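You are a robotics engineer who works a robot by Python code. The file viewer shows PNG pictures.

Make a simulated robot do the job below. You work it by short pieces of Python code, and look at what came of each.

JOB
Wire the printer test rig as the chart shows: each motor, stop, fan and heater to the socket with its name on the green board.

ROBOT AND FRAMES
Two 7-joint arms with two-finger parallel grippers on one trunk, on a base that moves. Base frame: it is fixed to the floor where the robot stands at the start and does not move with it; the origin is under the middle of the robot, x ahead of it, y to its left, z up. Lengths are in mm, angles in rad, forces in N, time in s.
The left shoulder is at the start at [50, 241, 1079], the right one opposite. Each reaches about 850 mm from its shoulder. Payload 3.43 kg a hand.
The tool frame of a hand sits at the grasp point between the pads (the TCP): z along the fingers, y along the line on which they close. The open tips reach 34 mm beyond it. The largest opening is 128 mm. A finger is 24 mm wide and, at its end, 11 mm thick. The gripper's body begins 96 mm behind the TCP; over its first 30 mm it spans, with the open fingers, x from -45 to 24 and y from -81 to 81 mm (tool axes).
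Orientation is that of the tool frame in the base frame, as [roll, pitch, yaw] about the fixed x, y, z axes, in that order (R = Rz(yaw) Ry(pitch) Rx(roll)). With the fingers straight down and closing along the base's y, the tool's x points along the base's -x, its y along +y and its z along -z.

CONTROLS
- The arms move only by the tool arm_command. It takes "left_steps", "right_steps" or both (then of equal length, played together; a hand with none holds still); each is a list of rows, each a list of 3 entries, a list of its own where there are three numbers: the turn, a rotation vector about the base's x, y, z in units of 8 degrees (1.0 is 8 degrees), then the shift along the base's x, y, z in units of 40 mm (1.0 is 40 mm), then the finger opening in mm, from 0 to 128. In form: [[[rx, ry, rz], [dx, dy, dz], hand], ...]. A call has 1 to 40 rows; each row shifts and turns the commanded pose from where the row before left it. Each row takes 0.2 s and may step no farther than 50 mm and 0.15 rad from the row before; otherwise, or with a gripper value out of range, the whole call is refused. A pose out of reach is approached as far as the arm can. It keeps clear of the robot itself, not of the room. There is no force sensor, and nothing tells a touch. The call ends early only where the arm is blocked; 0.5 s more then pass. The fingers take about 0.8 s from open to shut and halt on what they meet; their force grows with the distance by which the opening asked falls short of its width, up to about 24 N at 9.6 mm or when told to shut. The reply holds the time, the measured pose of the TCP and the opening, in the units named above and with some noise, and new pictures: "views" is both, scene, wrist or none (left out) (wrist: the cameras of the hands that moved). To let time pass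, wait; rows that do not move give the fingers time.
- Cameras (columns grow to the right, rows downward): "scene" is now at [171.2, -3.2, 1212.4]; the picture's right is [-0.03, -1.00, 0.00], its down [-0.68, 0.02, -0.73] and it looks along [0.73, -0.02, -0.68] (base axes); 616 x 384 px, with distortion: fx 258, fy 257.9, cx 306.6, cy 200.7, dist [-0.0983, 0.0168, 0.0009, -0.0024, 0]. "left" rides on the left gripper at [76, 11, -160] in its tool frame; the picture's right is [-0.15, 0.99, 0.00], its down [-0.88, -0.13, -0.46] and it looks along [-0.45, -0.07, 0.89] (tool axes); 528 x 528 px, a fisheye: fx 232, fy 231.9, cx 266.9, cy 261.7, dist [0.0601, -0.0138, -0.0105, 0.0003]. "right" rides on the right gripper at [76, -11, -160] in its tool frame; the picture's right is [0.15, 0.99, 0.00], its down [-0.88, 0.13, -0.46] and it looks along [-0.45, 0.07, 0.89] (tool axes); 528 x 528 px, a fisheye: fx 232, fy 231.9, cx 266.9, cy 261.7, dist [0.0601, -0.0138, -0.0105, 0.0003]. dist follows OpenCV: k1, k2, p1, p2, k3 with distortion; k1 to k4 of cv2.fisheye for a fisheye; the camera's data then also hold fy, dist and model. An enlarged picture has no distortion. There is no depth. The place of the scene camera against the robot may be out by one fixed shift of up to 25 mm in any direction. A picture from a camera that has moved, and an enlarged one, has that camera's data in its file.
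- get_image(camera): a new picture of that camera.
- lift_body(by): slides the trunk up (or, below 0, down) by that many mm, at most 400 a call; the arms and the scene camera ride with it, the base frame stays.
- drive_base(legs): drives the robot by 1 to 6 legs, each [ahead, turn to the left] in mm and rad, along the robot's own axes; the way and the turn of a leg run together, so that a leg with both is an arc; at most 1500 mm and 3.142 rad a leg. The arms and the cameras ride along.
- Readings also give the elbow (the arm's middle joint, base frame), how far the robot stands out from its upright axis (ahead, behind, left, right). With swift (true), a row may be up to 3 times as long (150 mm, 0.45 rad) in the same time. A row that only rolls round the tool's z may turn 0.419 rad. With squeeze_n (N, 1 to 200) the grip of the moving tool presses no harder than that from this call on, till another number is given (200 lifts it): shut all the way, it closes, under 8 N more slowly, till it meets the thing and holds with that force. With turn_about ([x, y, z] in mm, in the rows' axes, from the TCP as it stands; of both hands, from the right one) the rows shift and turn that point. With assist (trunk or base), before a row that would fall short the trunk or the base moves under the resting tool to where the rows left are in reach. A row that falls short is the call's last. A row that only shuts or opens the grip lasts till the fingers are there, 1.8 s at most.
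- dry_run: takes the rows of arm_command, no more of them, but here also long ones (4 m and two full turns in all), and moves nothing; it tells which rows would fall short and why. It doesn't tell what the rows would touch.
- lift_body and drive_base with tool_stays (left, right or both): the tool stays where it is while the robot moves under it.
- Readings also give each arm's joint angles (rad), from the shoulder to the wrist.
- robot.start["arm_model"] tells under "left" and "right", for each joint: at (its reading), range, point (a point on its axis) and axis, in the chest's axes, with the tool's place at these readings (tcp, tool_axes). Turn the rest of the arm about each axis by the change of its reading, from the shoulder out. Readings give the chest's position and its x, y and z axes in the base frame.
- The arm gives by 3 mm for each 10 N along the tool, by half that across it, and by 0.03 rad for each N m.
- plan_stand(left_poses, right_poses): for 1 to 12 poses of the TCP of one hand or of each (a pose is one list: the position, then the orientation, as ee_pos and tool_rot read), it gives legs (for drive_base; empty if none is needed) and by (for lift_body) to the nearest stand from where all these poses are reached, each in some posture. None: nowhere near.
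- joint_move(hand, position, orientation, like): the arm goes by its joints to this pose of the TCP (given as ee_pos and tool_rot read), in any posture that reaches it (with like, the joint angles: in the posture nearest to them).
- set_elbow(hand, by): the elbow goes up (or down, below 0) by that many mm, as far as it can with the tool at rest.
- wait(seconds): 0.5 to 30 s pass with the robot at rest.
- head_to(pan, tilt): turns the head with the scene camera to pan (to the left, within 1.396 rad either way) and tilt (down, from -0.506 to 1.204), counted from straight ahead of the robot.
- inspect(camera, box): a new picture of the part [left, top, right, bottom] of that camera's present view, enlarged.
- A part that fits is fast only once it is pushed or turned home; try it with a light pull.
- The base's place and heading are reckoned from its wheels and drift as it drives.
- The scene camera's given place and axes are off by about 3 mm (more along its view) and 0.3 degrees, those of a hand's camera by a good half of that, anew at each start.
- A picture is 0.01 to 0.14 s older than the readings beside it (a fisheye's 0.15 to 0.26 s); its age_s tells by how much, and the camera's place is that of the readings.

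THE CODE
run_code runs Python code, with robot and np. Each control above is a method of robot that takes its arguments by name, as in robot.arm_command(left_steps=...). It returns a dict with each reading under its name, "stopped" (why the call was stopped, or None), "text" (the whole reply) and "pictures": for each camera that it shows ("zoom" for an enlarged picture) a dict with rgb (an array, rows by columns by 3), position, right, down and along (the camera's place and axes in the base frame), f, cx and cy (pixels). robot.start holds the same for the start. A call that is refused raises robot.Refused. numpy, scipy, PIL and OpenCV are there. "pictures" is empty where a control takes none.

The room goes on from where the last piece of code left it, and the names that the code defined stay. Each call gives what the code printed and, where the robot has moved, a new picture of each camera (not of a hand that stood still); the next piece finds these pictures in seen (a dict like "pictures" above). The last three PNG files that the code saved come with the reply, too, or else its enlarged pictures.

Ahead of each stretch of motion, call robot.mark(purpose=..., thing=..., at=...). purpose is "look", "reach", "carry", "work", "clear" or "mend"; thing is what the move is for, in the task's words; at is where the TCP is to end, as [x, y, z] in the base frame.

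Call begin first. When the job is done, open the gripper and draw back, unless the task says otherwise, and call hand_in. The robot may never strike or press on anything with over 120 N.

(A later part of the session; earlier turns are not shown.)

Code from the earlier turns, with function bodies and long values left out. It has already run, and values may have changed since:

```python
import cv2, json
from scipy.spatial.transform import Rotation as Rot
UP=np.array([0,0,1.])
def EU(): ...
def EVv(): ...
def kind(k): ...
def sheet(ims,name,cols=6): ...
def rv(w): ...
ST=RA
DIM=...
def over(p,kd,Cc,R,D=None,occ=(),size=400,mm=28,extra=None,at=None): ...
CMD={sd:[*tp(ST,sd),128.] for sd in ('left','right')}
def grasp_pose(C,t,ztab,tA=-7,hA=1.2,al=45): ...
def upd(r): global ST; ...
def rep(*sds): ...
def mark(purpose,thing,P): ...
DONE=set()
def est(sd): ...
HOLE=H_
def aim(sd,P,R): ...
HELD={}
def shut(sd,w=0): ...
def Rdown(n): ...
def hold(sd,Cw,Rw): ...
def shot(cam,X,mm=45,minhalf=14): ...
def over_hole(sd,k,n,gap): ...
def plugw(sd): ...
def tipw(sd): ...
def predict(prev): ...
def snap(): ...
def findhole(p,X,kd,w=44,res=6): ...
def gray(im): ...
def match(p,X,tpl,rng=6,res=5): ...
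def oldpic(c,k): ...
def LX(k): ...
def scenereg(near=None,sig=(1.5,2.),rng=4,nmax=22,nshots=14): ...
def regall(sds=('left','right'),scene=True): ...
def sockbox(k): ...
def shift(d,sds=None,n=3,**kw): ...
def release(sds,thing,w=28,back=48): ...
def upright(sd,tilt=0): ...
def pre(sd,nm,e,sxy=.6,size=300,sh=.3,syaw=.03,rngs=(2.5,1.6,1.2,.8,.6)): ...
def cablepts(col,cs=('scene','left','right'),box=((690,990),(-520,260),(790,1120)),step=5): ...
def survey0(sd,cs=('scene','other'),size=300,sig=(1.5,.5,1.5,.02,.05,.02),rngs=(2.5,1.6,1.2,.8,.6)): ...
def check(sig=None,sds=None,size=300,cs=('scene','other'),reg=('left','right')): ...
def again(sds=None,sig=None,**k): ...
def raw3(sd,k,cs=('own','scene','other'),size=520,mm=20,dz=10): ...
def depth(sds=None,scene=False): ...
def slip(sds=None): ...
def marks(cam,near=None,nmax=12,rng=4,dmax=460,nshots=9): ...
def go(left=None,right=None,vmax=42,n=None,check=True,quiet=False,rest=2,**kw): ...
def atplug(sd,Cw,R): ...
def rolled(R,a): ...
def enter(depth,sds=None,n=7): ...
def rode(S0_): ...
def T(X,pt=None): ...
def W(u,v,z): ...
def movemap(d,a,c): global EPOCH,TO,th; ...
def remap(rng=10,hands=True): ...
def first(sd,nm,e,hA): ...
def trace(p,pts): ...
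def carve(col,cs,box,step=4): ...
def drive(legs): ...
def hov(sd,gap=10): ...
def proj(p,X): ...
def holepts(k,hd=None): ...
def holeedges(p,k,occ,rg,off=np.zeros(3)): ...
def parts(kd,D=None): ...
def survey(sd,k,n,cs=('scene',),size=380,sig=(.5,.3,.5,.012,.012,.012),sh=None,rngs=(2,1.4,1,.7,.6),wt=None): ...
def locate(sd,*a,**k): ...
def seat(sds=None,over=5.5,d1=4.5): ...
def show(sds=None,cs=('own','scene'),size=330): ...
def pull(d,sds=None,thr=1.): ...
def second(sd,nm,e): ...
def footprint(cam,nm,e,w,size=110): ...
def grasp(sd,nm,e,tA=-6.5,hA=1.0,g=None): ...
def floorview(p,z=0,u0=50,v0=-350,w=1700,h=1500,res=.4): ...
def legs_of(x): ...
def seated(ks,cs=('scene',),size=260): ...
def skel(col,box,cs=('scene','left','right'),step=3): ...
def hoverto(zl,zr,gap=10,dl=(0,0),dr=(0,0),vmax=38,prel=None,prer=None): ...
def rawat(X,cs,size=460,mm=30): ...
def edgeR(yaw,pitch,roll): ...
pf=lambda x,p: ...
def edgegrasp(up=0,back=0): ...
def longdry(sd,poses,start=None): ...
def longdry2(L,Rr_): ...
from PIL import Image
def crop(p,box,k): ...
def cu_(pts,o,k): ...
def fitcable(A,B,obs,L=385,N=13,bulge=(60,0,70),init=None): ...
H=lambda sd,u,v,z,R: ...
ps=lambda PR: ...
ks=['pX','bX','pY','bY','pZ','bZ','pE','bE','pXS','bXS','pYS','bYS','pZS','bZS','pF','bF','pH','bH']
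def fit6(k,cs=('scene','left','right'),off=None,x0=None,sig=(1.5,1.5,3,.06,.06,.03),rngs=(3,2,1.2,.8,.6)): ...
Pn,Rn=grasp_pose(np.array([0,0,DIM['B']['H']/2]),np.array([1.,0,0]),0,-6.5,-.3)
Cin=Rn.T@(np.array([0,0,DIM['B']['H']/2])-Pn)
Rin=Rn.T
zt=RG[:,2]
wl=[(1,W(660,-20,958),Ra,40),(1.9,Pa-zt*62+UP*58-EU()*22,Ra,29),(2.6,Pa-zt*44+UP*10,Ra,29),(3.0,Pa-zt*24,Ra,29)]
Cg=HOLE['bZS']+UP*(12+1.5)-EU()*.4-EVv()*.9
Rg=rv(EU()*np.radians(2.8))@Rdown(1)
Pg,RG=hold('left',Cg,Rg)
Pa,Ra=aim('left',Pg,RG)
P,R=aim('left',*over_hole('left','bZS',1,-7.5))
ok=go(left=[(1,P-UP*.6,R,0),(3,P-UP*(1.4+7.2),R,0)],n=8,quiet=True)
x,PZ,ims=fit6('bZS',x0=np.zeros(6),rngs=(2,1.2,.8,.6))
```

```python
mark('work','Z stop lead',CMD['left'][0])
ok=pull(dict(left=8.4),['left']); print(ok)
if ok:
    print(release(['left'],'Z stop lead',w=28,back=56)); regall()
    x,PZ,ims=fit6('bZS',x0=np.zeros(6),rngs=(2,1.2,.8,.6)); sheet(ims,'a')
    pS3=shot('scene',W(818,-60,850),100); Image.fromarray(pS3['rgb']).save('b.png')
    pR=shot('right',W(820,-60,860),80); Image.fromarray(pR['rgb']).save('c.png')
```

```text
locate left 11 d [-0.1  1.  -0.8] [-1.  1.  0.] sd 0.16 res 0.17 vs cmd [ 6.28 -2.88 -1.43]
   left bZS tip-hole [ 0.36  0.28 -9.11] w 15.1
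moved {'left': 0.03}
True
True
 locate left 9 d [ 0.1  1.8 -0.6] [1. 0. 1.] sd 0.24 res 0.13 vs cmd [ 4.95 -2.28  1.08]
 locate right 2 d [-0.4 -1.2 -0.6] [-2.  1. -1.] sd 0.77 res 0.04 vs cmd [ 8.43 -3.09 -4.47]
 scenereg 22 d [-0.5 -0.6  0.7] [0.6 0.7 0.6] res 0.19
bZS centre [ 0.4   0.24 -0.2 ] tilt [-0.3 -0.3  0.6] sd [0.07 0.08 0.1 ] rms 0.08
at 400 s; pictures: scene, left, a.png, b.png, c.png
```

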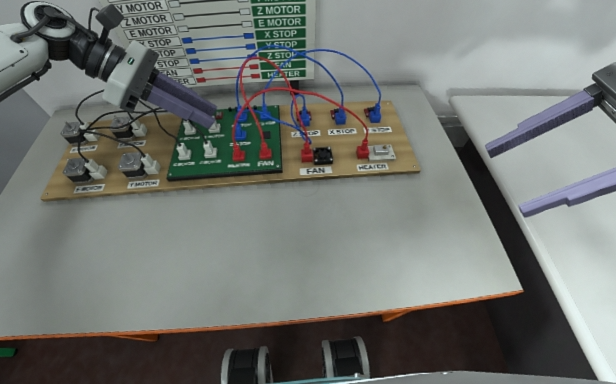

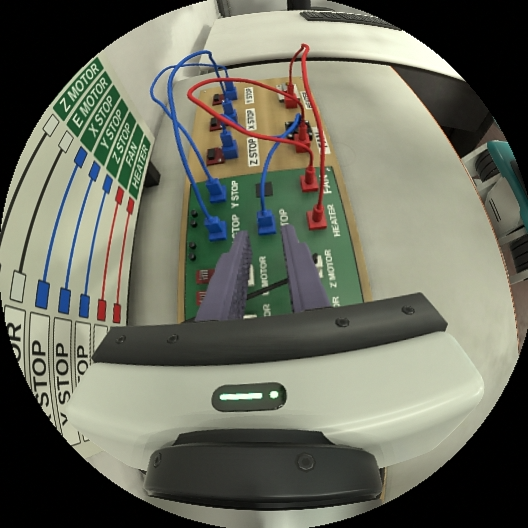

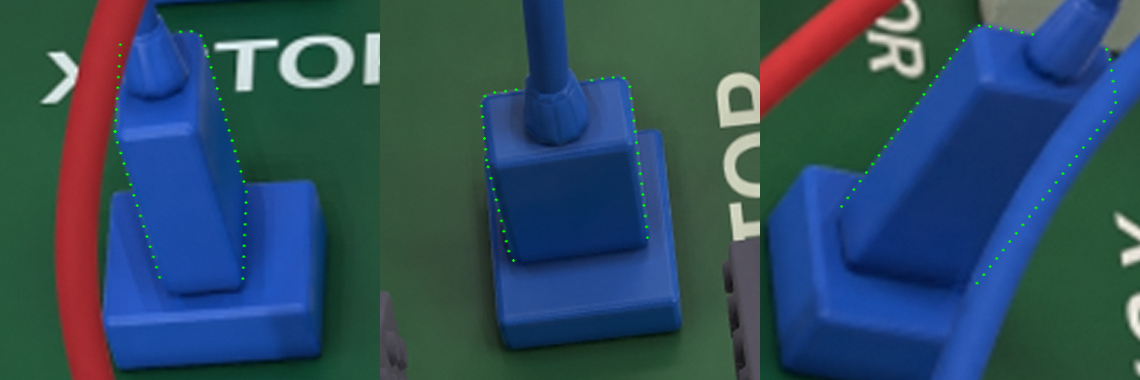

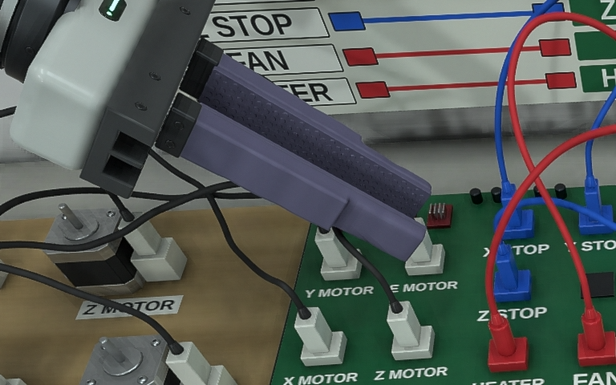

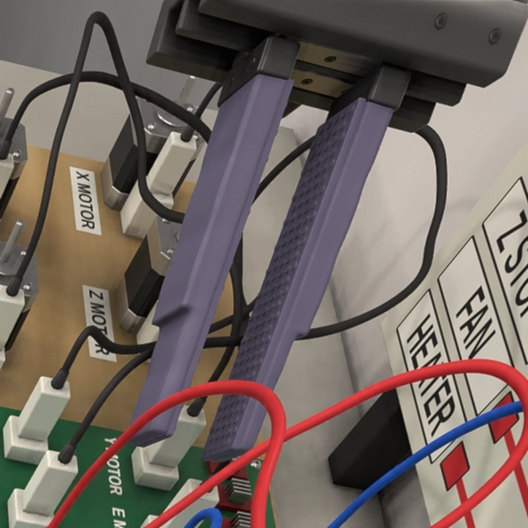

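```python
RLl=CMD['left'][1]; PLc=CMD['left'][0]
mark('clear','Z stop lead',W(550,120,965))
wl=[(.9,PLc+UP*72+EVv()*10-EU()*8,RLl,28),(1.8,W(660,-50,952),RLl,28),(2.8,W(545,130,965),RLl,80)]
ok=go(left=wl,vmax=36,rest=3)
locate('left',dmax=560); locate('right',dmax=560); scenereg()
for k in ks:
    cs=('scene','right') if k in('pX','pE') else ('scene','left','right')
    try: fit6(k,cs=cs,rngs=(3,2,1.2,.8,.6))
    except Exception as e: print(k,'?',e)
ims=[]
for k in ks:
    X=HOLE[k]+UP*11; p=shot('right' if k not in('bE','bXS') else 'left',X,26,minhalf=10)
    im=over(p,kind(k),HOLE[k]+UP*12,Rdown(1),occ=[],size=250,mm=22,at=X); cv2.putText(im,k,(4,14),0,.5,(255,255,0)); ims.append(im)
sheet(ims,'a',cols=6)
pS2=shot('scene',W(830,-130,850),260); Image.fromarray(cv2.resize(pS2['rgb'],None,fx=2,fy=2,interpolation=cv2.INTER_CUBIC)).save('c.png')
```

```text
26 rows
left at [550.9 126.8 965.1] err [ 5.88 -3.25  0.1 ] mrad [-3. -1.  1.] w 79.9 q [ 1.46  1.7  -1.3   1.85 -0.73  1.58 -1.33] chest z 1077.2
 locate left 12 d [-0.1  1.3 -0.8] [-2. -1.  0.] sd 0.33 res 0.12 vs cmd [ 5.83 -2.64 -0.25]
 locate right 8 d [-0.5 -1.4 -0.5] [-1. -0. -0.] sd 0.39 res 0.07 vs cmd [ 8.29 -3.44 -4.43]
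 scenereg 20 d [-0.4 -0.2  0.8] [0.2 0.9 0.2] res 0.22
pX centre [-0.27 -0.85  1.47] tilt [0.6 0.6 0.2] sd [0.12 0.2  0.13] rms 0.1
bX centre [ 0.13 -0.36  0.09] tilt [ 0.6 -0.2 -0. ] sd [0.05 0.05 0.09] rms 0.1
pY centre [ 0.29 -0.08 -0.05] tilt [ 0.7 -0.5  0.4] sd [0.06 0.06 0.1 ] rms 0.1
bY centre [ 0.14  0.16 -0.11] tilt [-0.1 -0.4  1. ] sd [0.06 0.06 0.1 ] rms 0.08
pZ centre [ 0.02 -0.26  0.23] tilt [-2.5  1.5 -0. ] sd [0.08 0.08 0.1 ] rms 0.1
bZ centre [0.27 0.32 0.18] tilt [-1.1  0.2 -0.7] sd [0.05 0.05 0.1 ] rms 0.1
pE centre [-0.41 -0.78  0.77] tilt [ 0.2 -0.2  1.4] sd [0.08 0.13 0.1 ] rms 0.11
bE centre [0.38 0.19 0.16] tilt [-0.5  1.1 -0.6] sd [0.06 0.05 0.1 ] rms 0.11
pXS centre [ 0.46  0.   -0.21] tilt [-0.6 -0.5  0.9] sd [0.07 0.06 0.12] rms 0.09
bXS centre [-0.13  0.09 -0.1 ] tilt [-0.5 -0.1  0.3] sd [0.07 0.06 0.12] rms 0.1
pYS centre [ 0.38  0.08 -0.3 ] tilt [-0.4  0.5  0.1] sd [0.06 0.07 0.09] rms 0.11
bYS centre [ 0.41 -0.16 -0.13] tilt [ 0.7  1.4 -1.1] sd [0.06 0.05 0.1 ] rms 0.1
pZS centre [ 0.27  0.08 -0.17] tilt [-0.9  0.   0.6] sd [0.06 0.05 0.1 ] rms 0.09
bZS centre [0.13 0.27 0.03] tilt [-0.5  0.3  0.3] sd [0.06 0.06 0.1 ] rms 0.06
pF centre [-0.3  -0.22 -0.21] tilt [-0.9  0.9  0.1] sd [0.06 0.09 0.13] rms 0.11
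bF centre [-0.   -0.02  0.13] tilt [-0.8  0.7  0.2] sd [0.07 0.09 0.13] rms 0.13
pH centre [-0.17  0.19 -0.25] tilt [-1.5  0.9  0.2] sd [0.06 0.07 0.14] rms 0.13
bH centre [-0.08  0.01  0.29] tilt [-1.1  0.5 -0.3] sd [0.06 0.08 0.12] rms 0.12
at 405 s; pictures: scene, left, a.png, c.png
```

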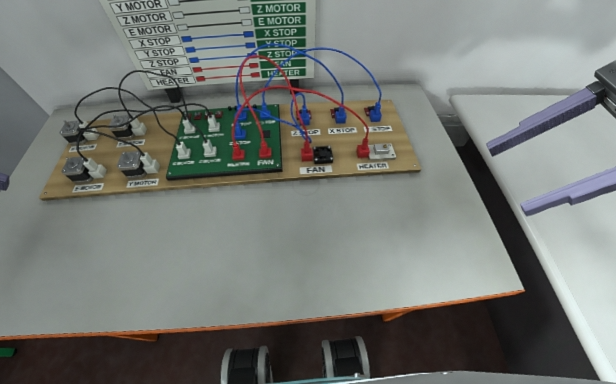

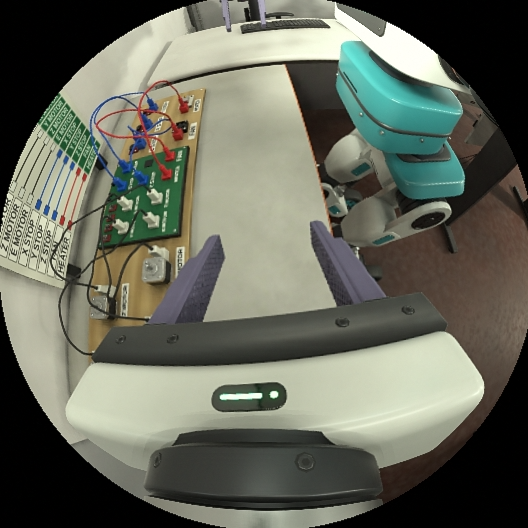

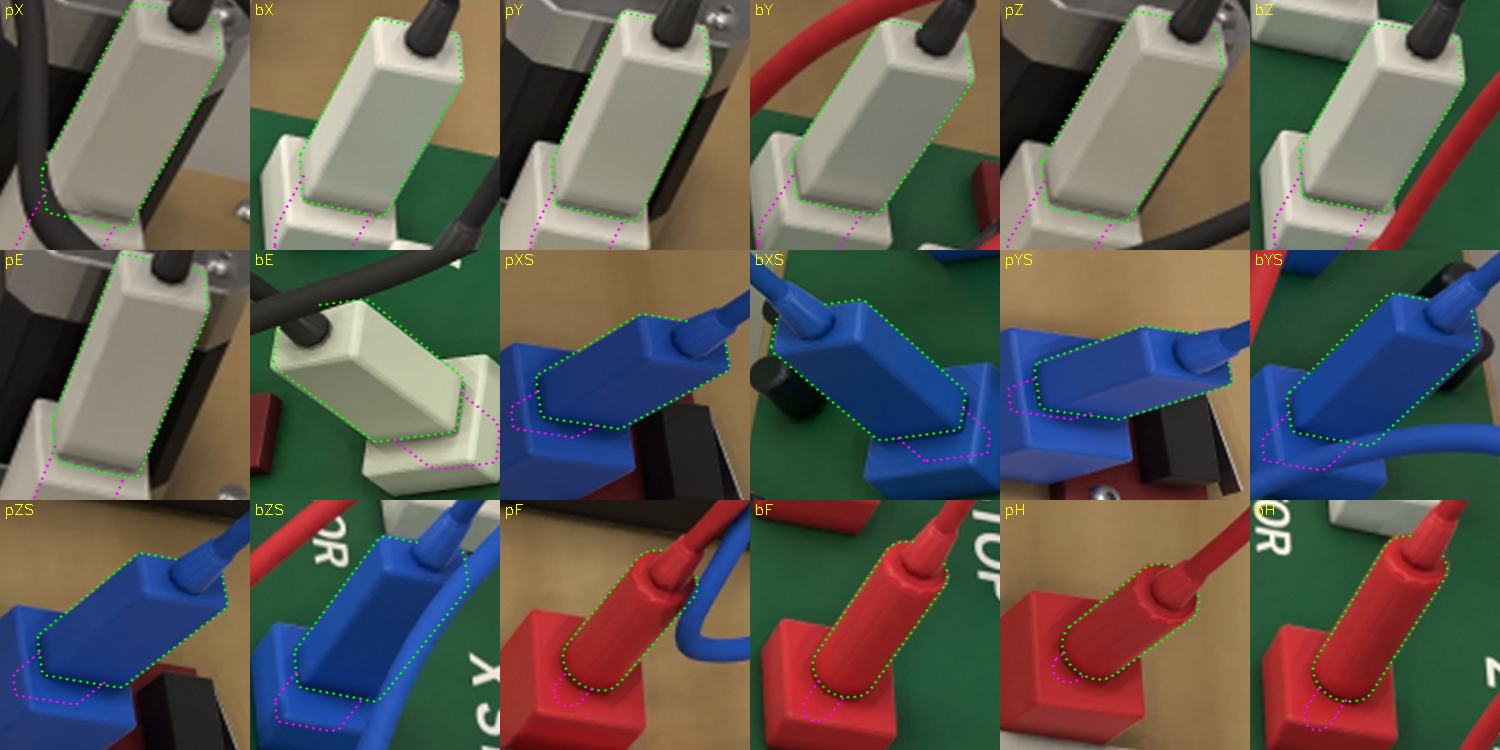

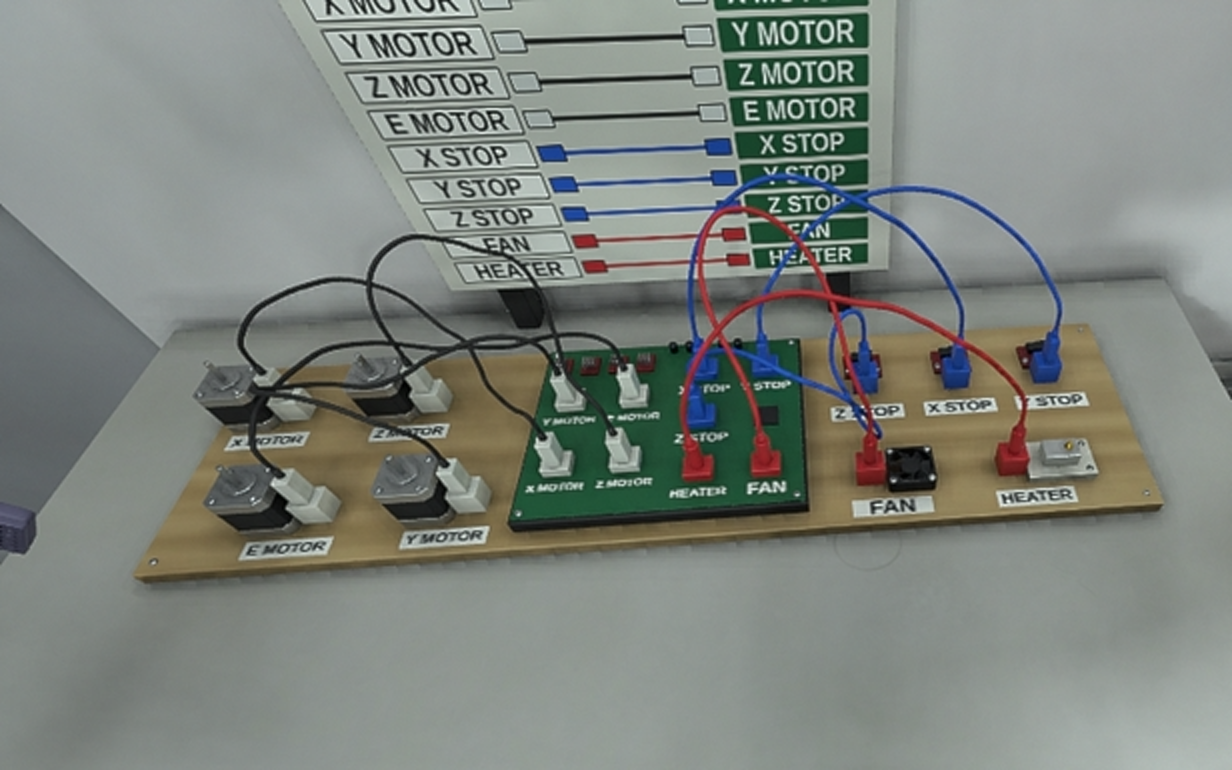

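```python
for nm,c in(('a','scene'),('b','right')):
    ims=[]
    for k in ['pX','pE','pZ','pY']:
        ims+=rawat(HOLE[k]+UP*2,[c],size=560,mm=22); cv2.putText(ims[-1],k,(4,14),0,.5,(255,255,0))
    sheet(ims,nm,cols=2)
```

```text
at 405 s; pictures: a.png, b.png
```

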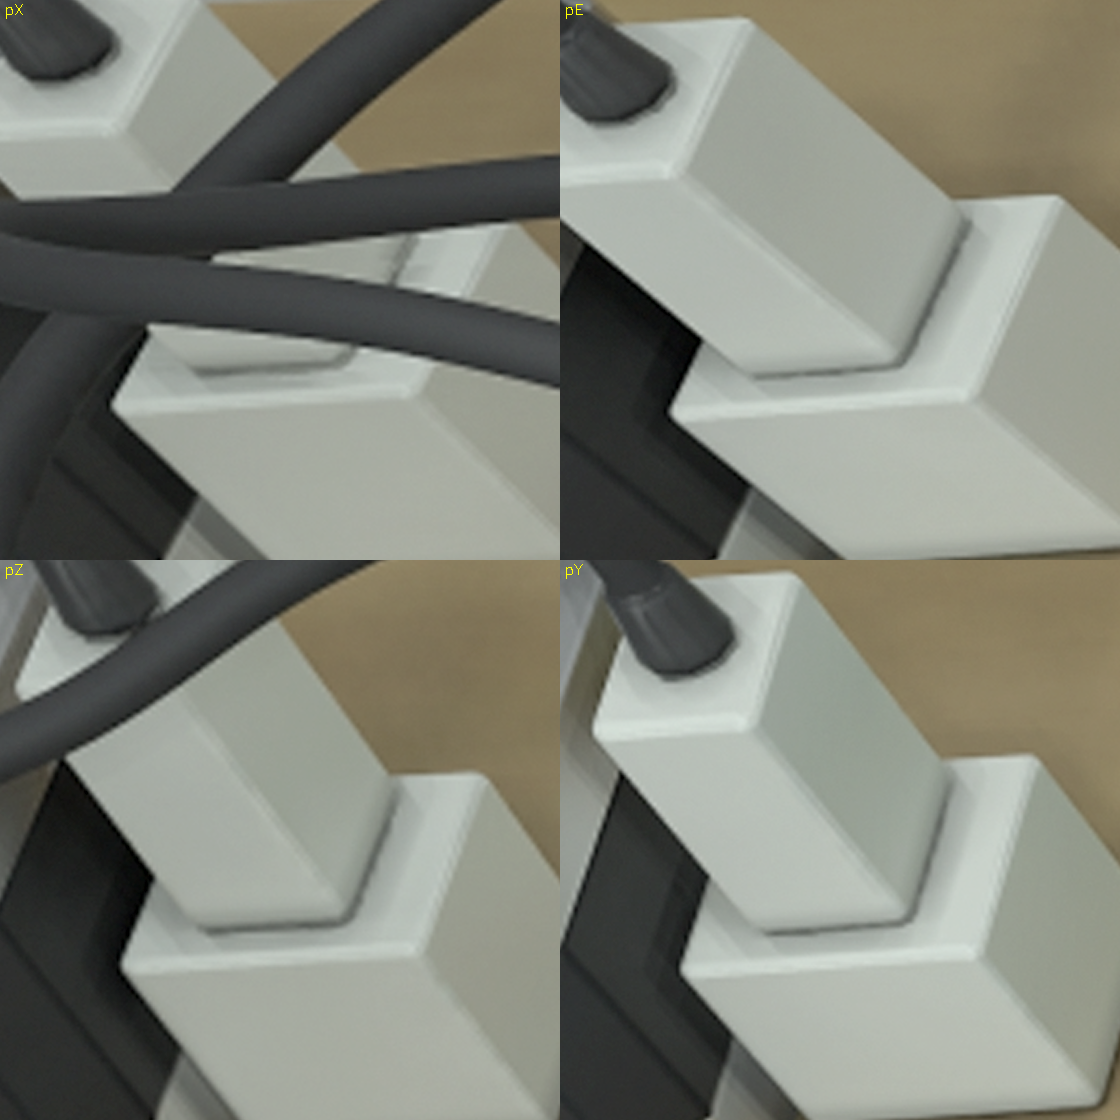

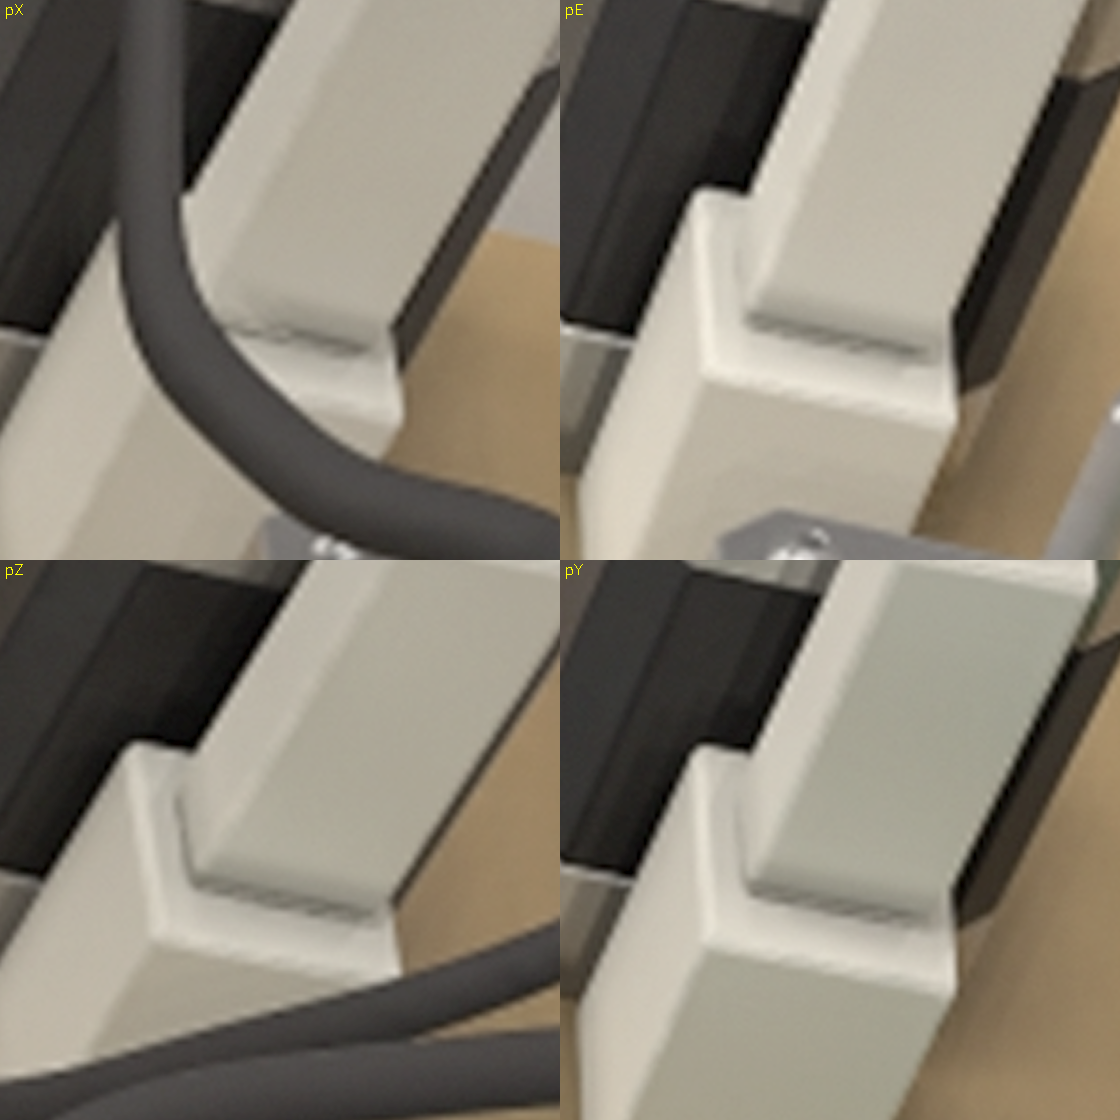

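Request:
hand_in()

```text
Handed in.
```

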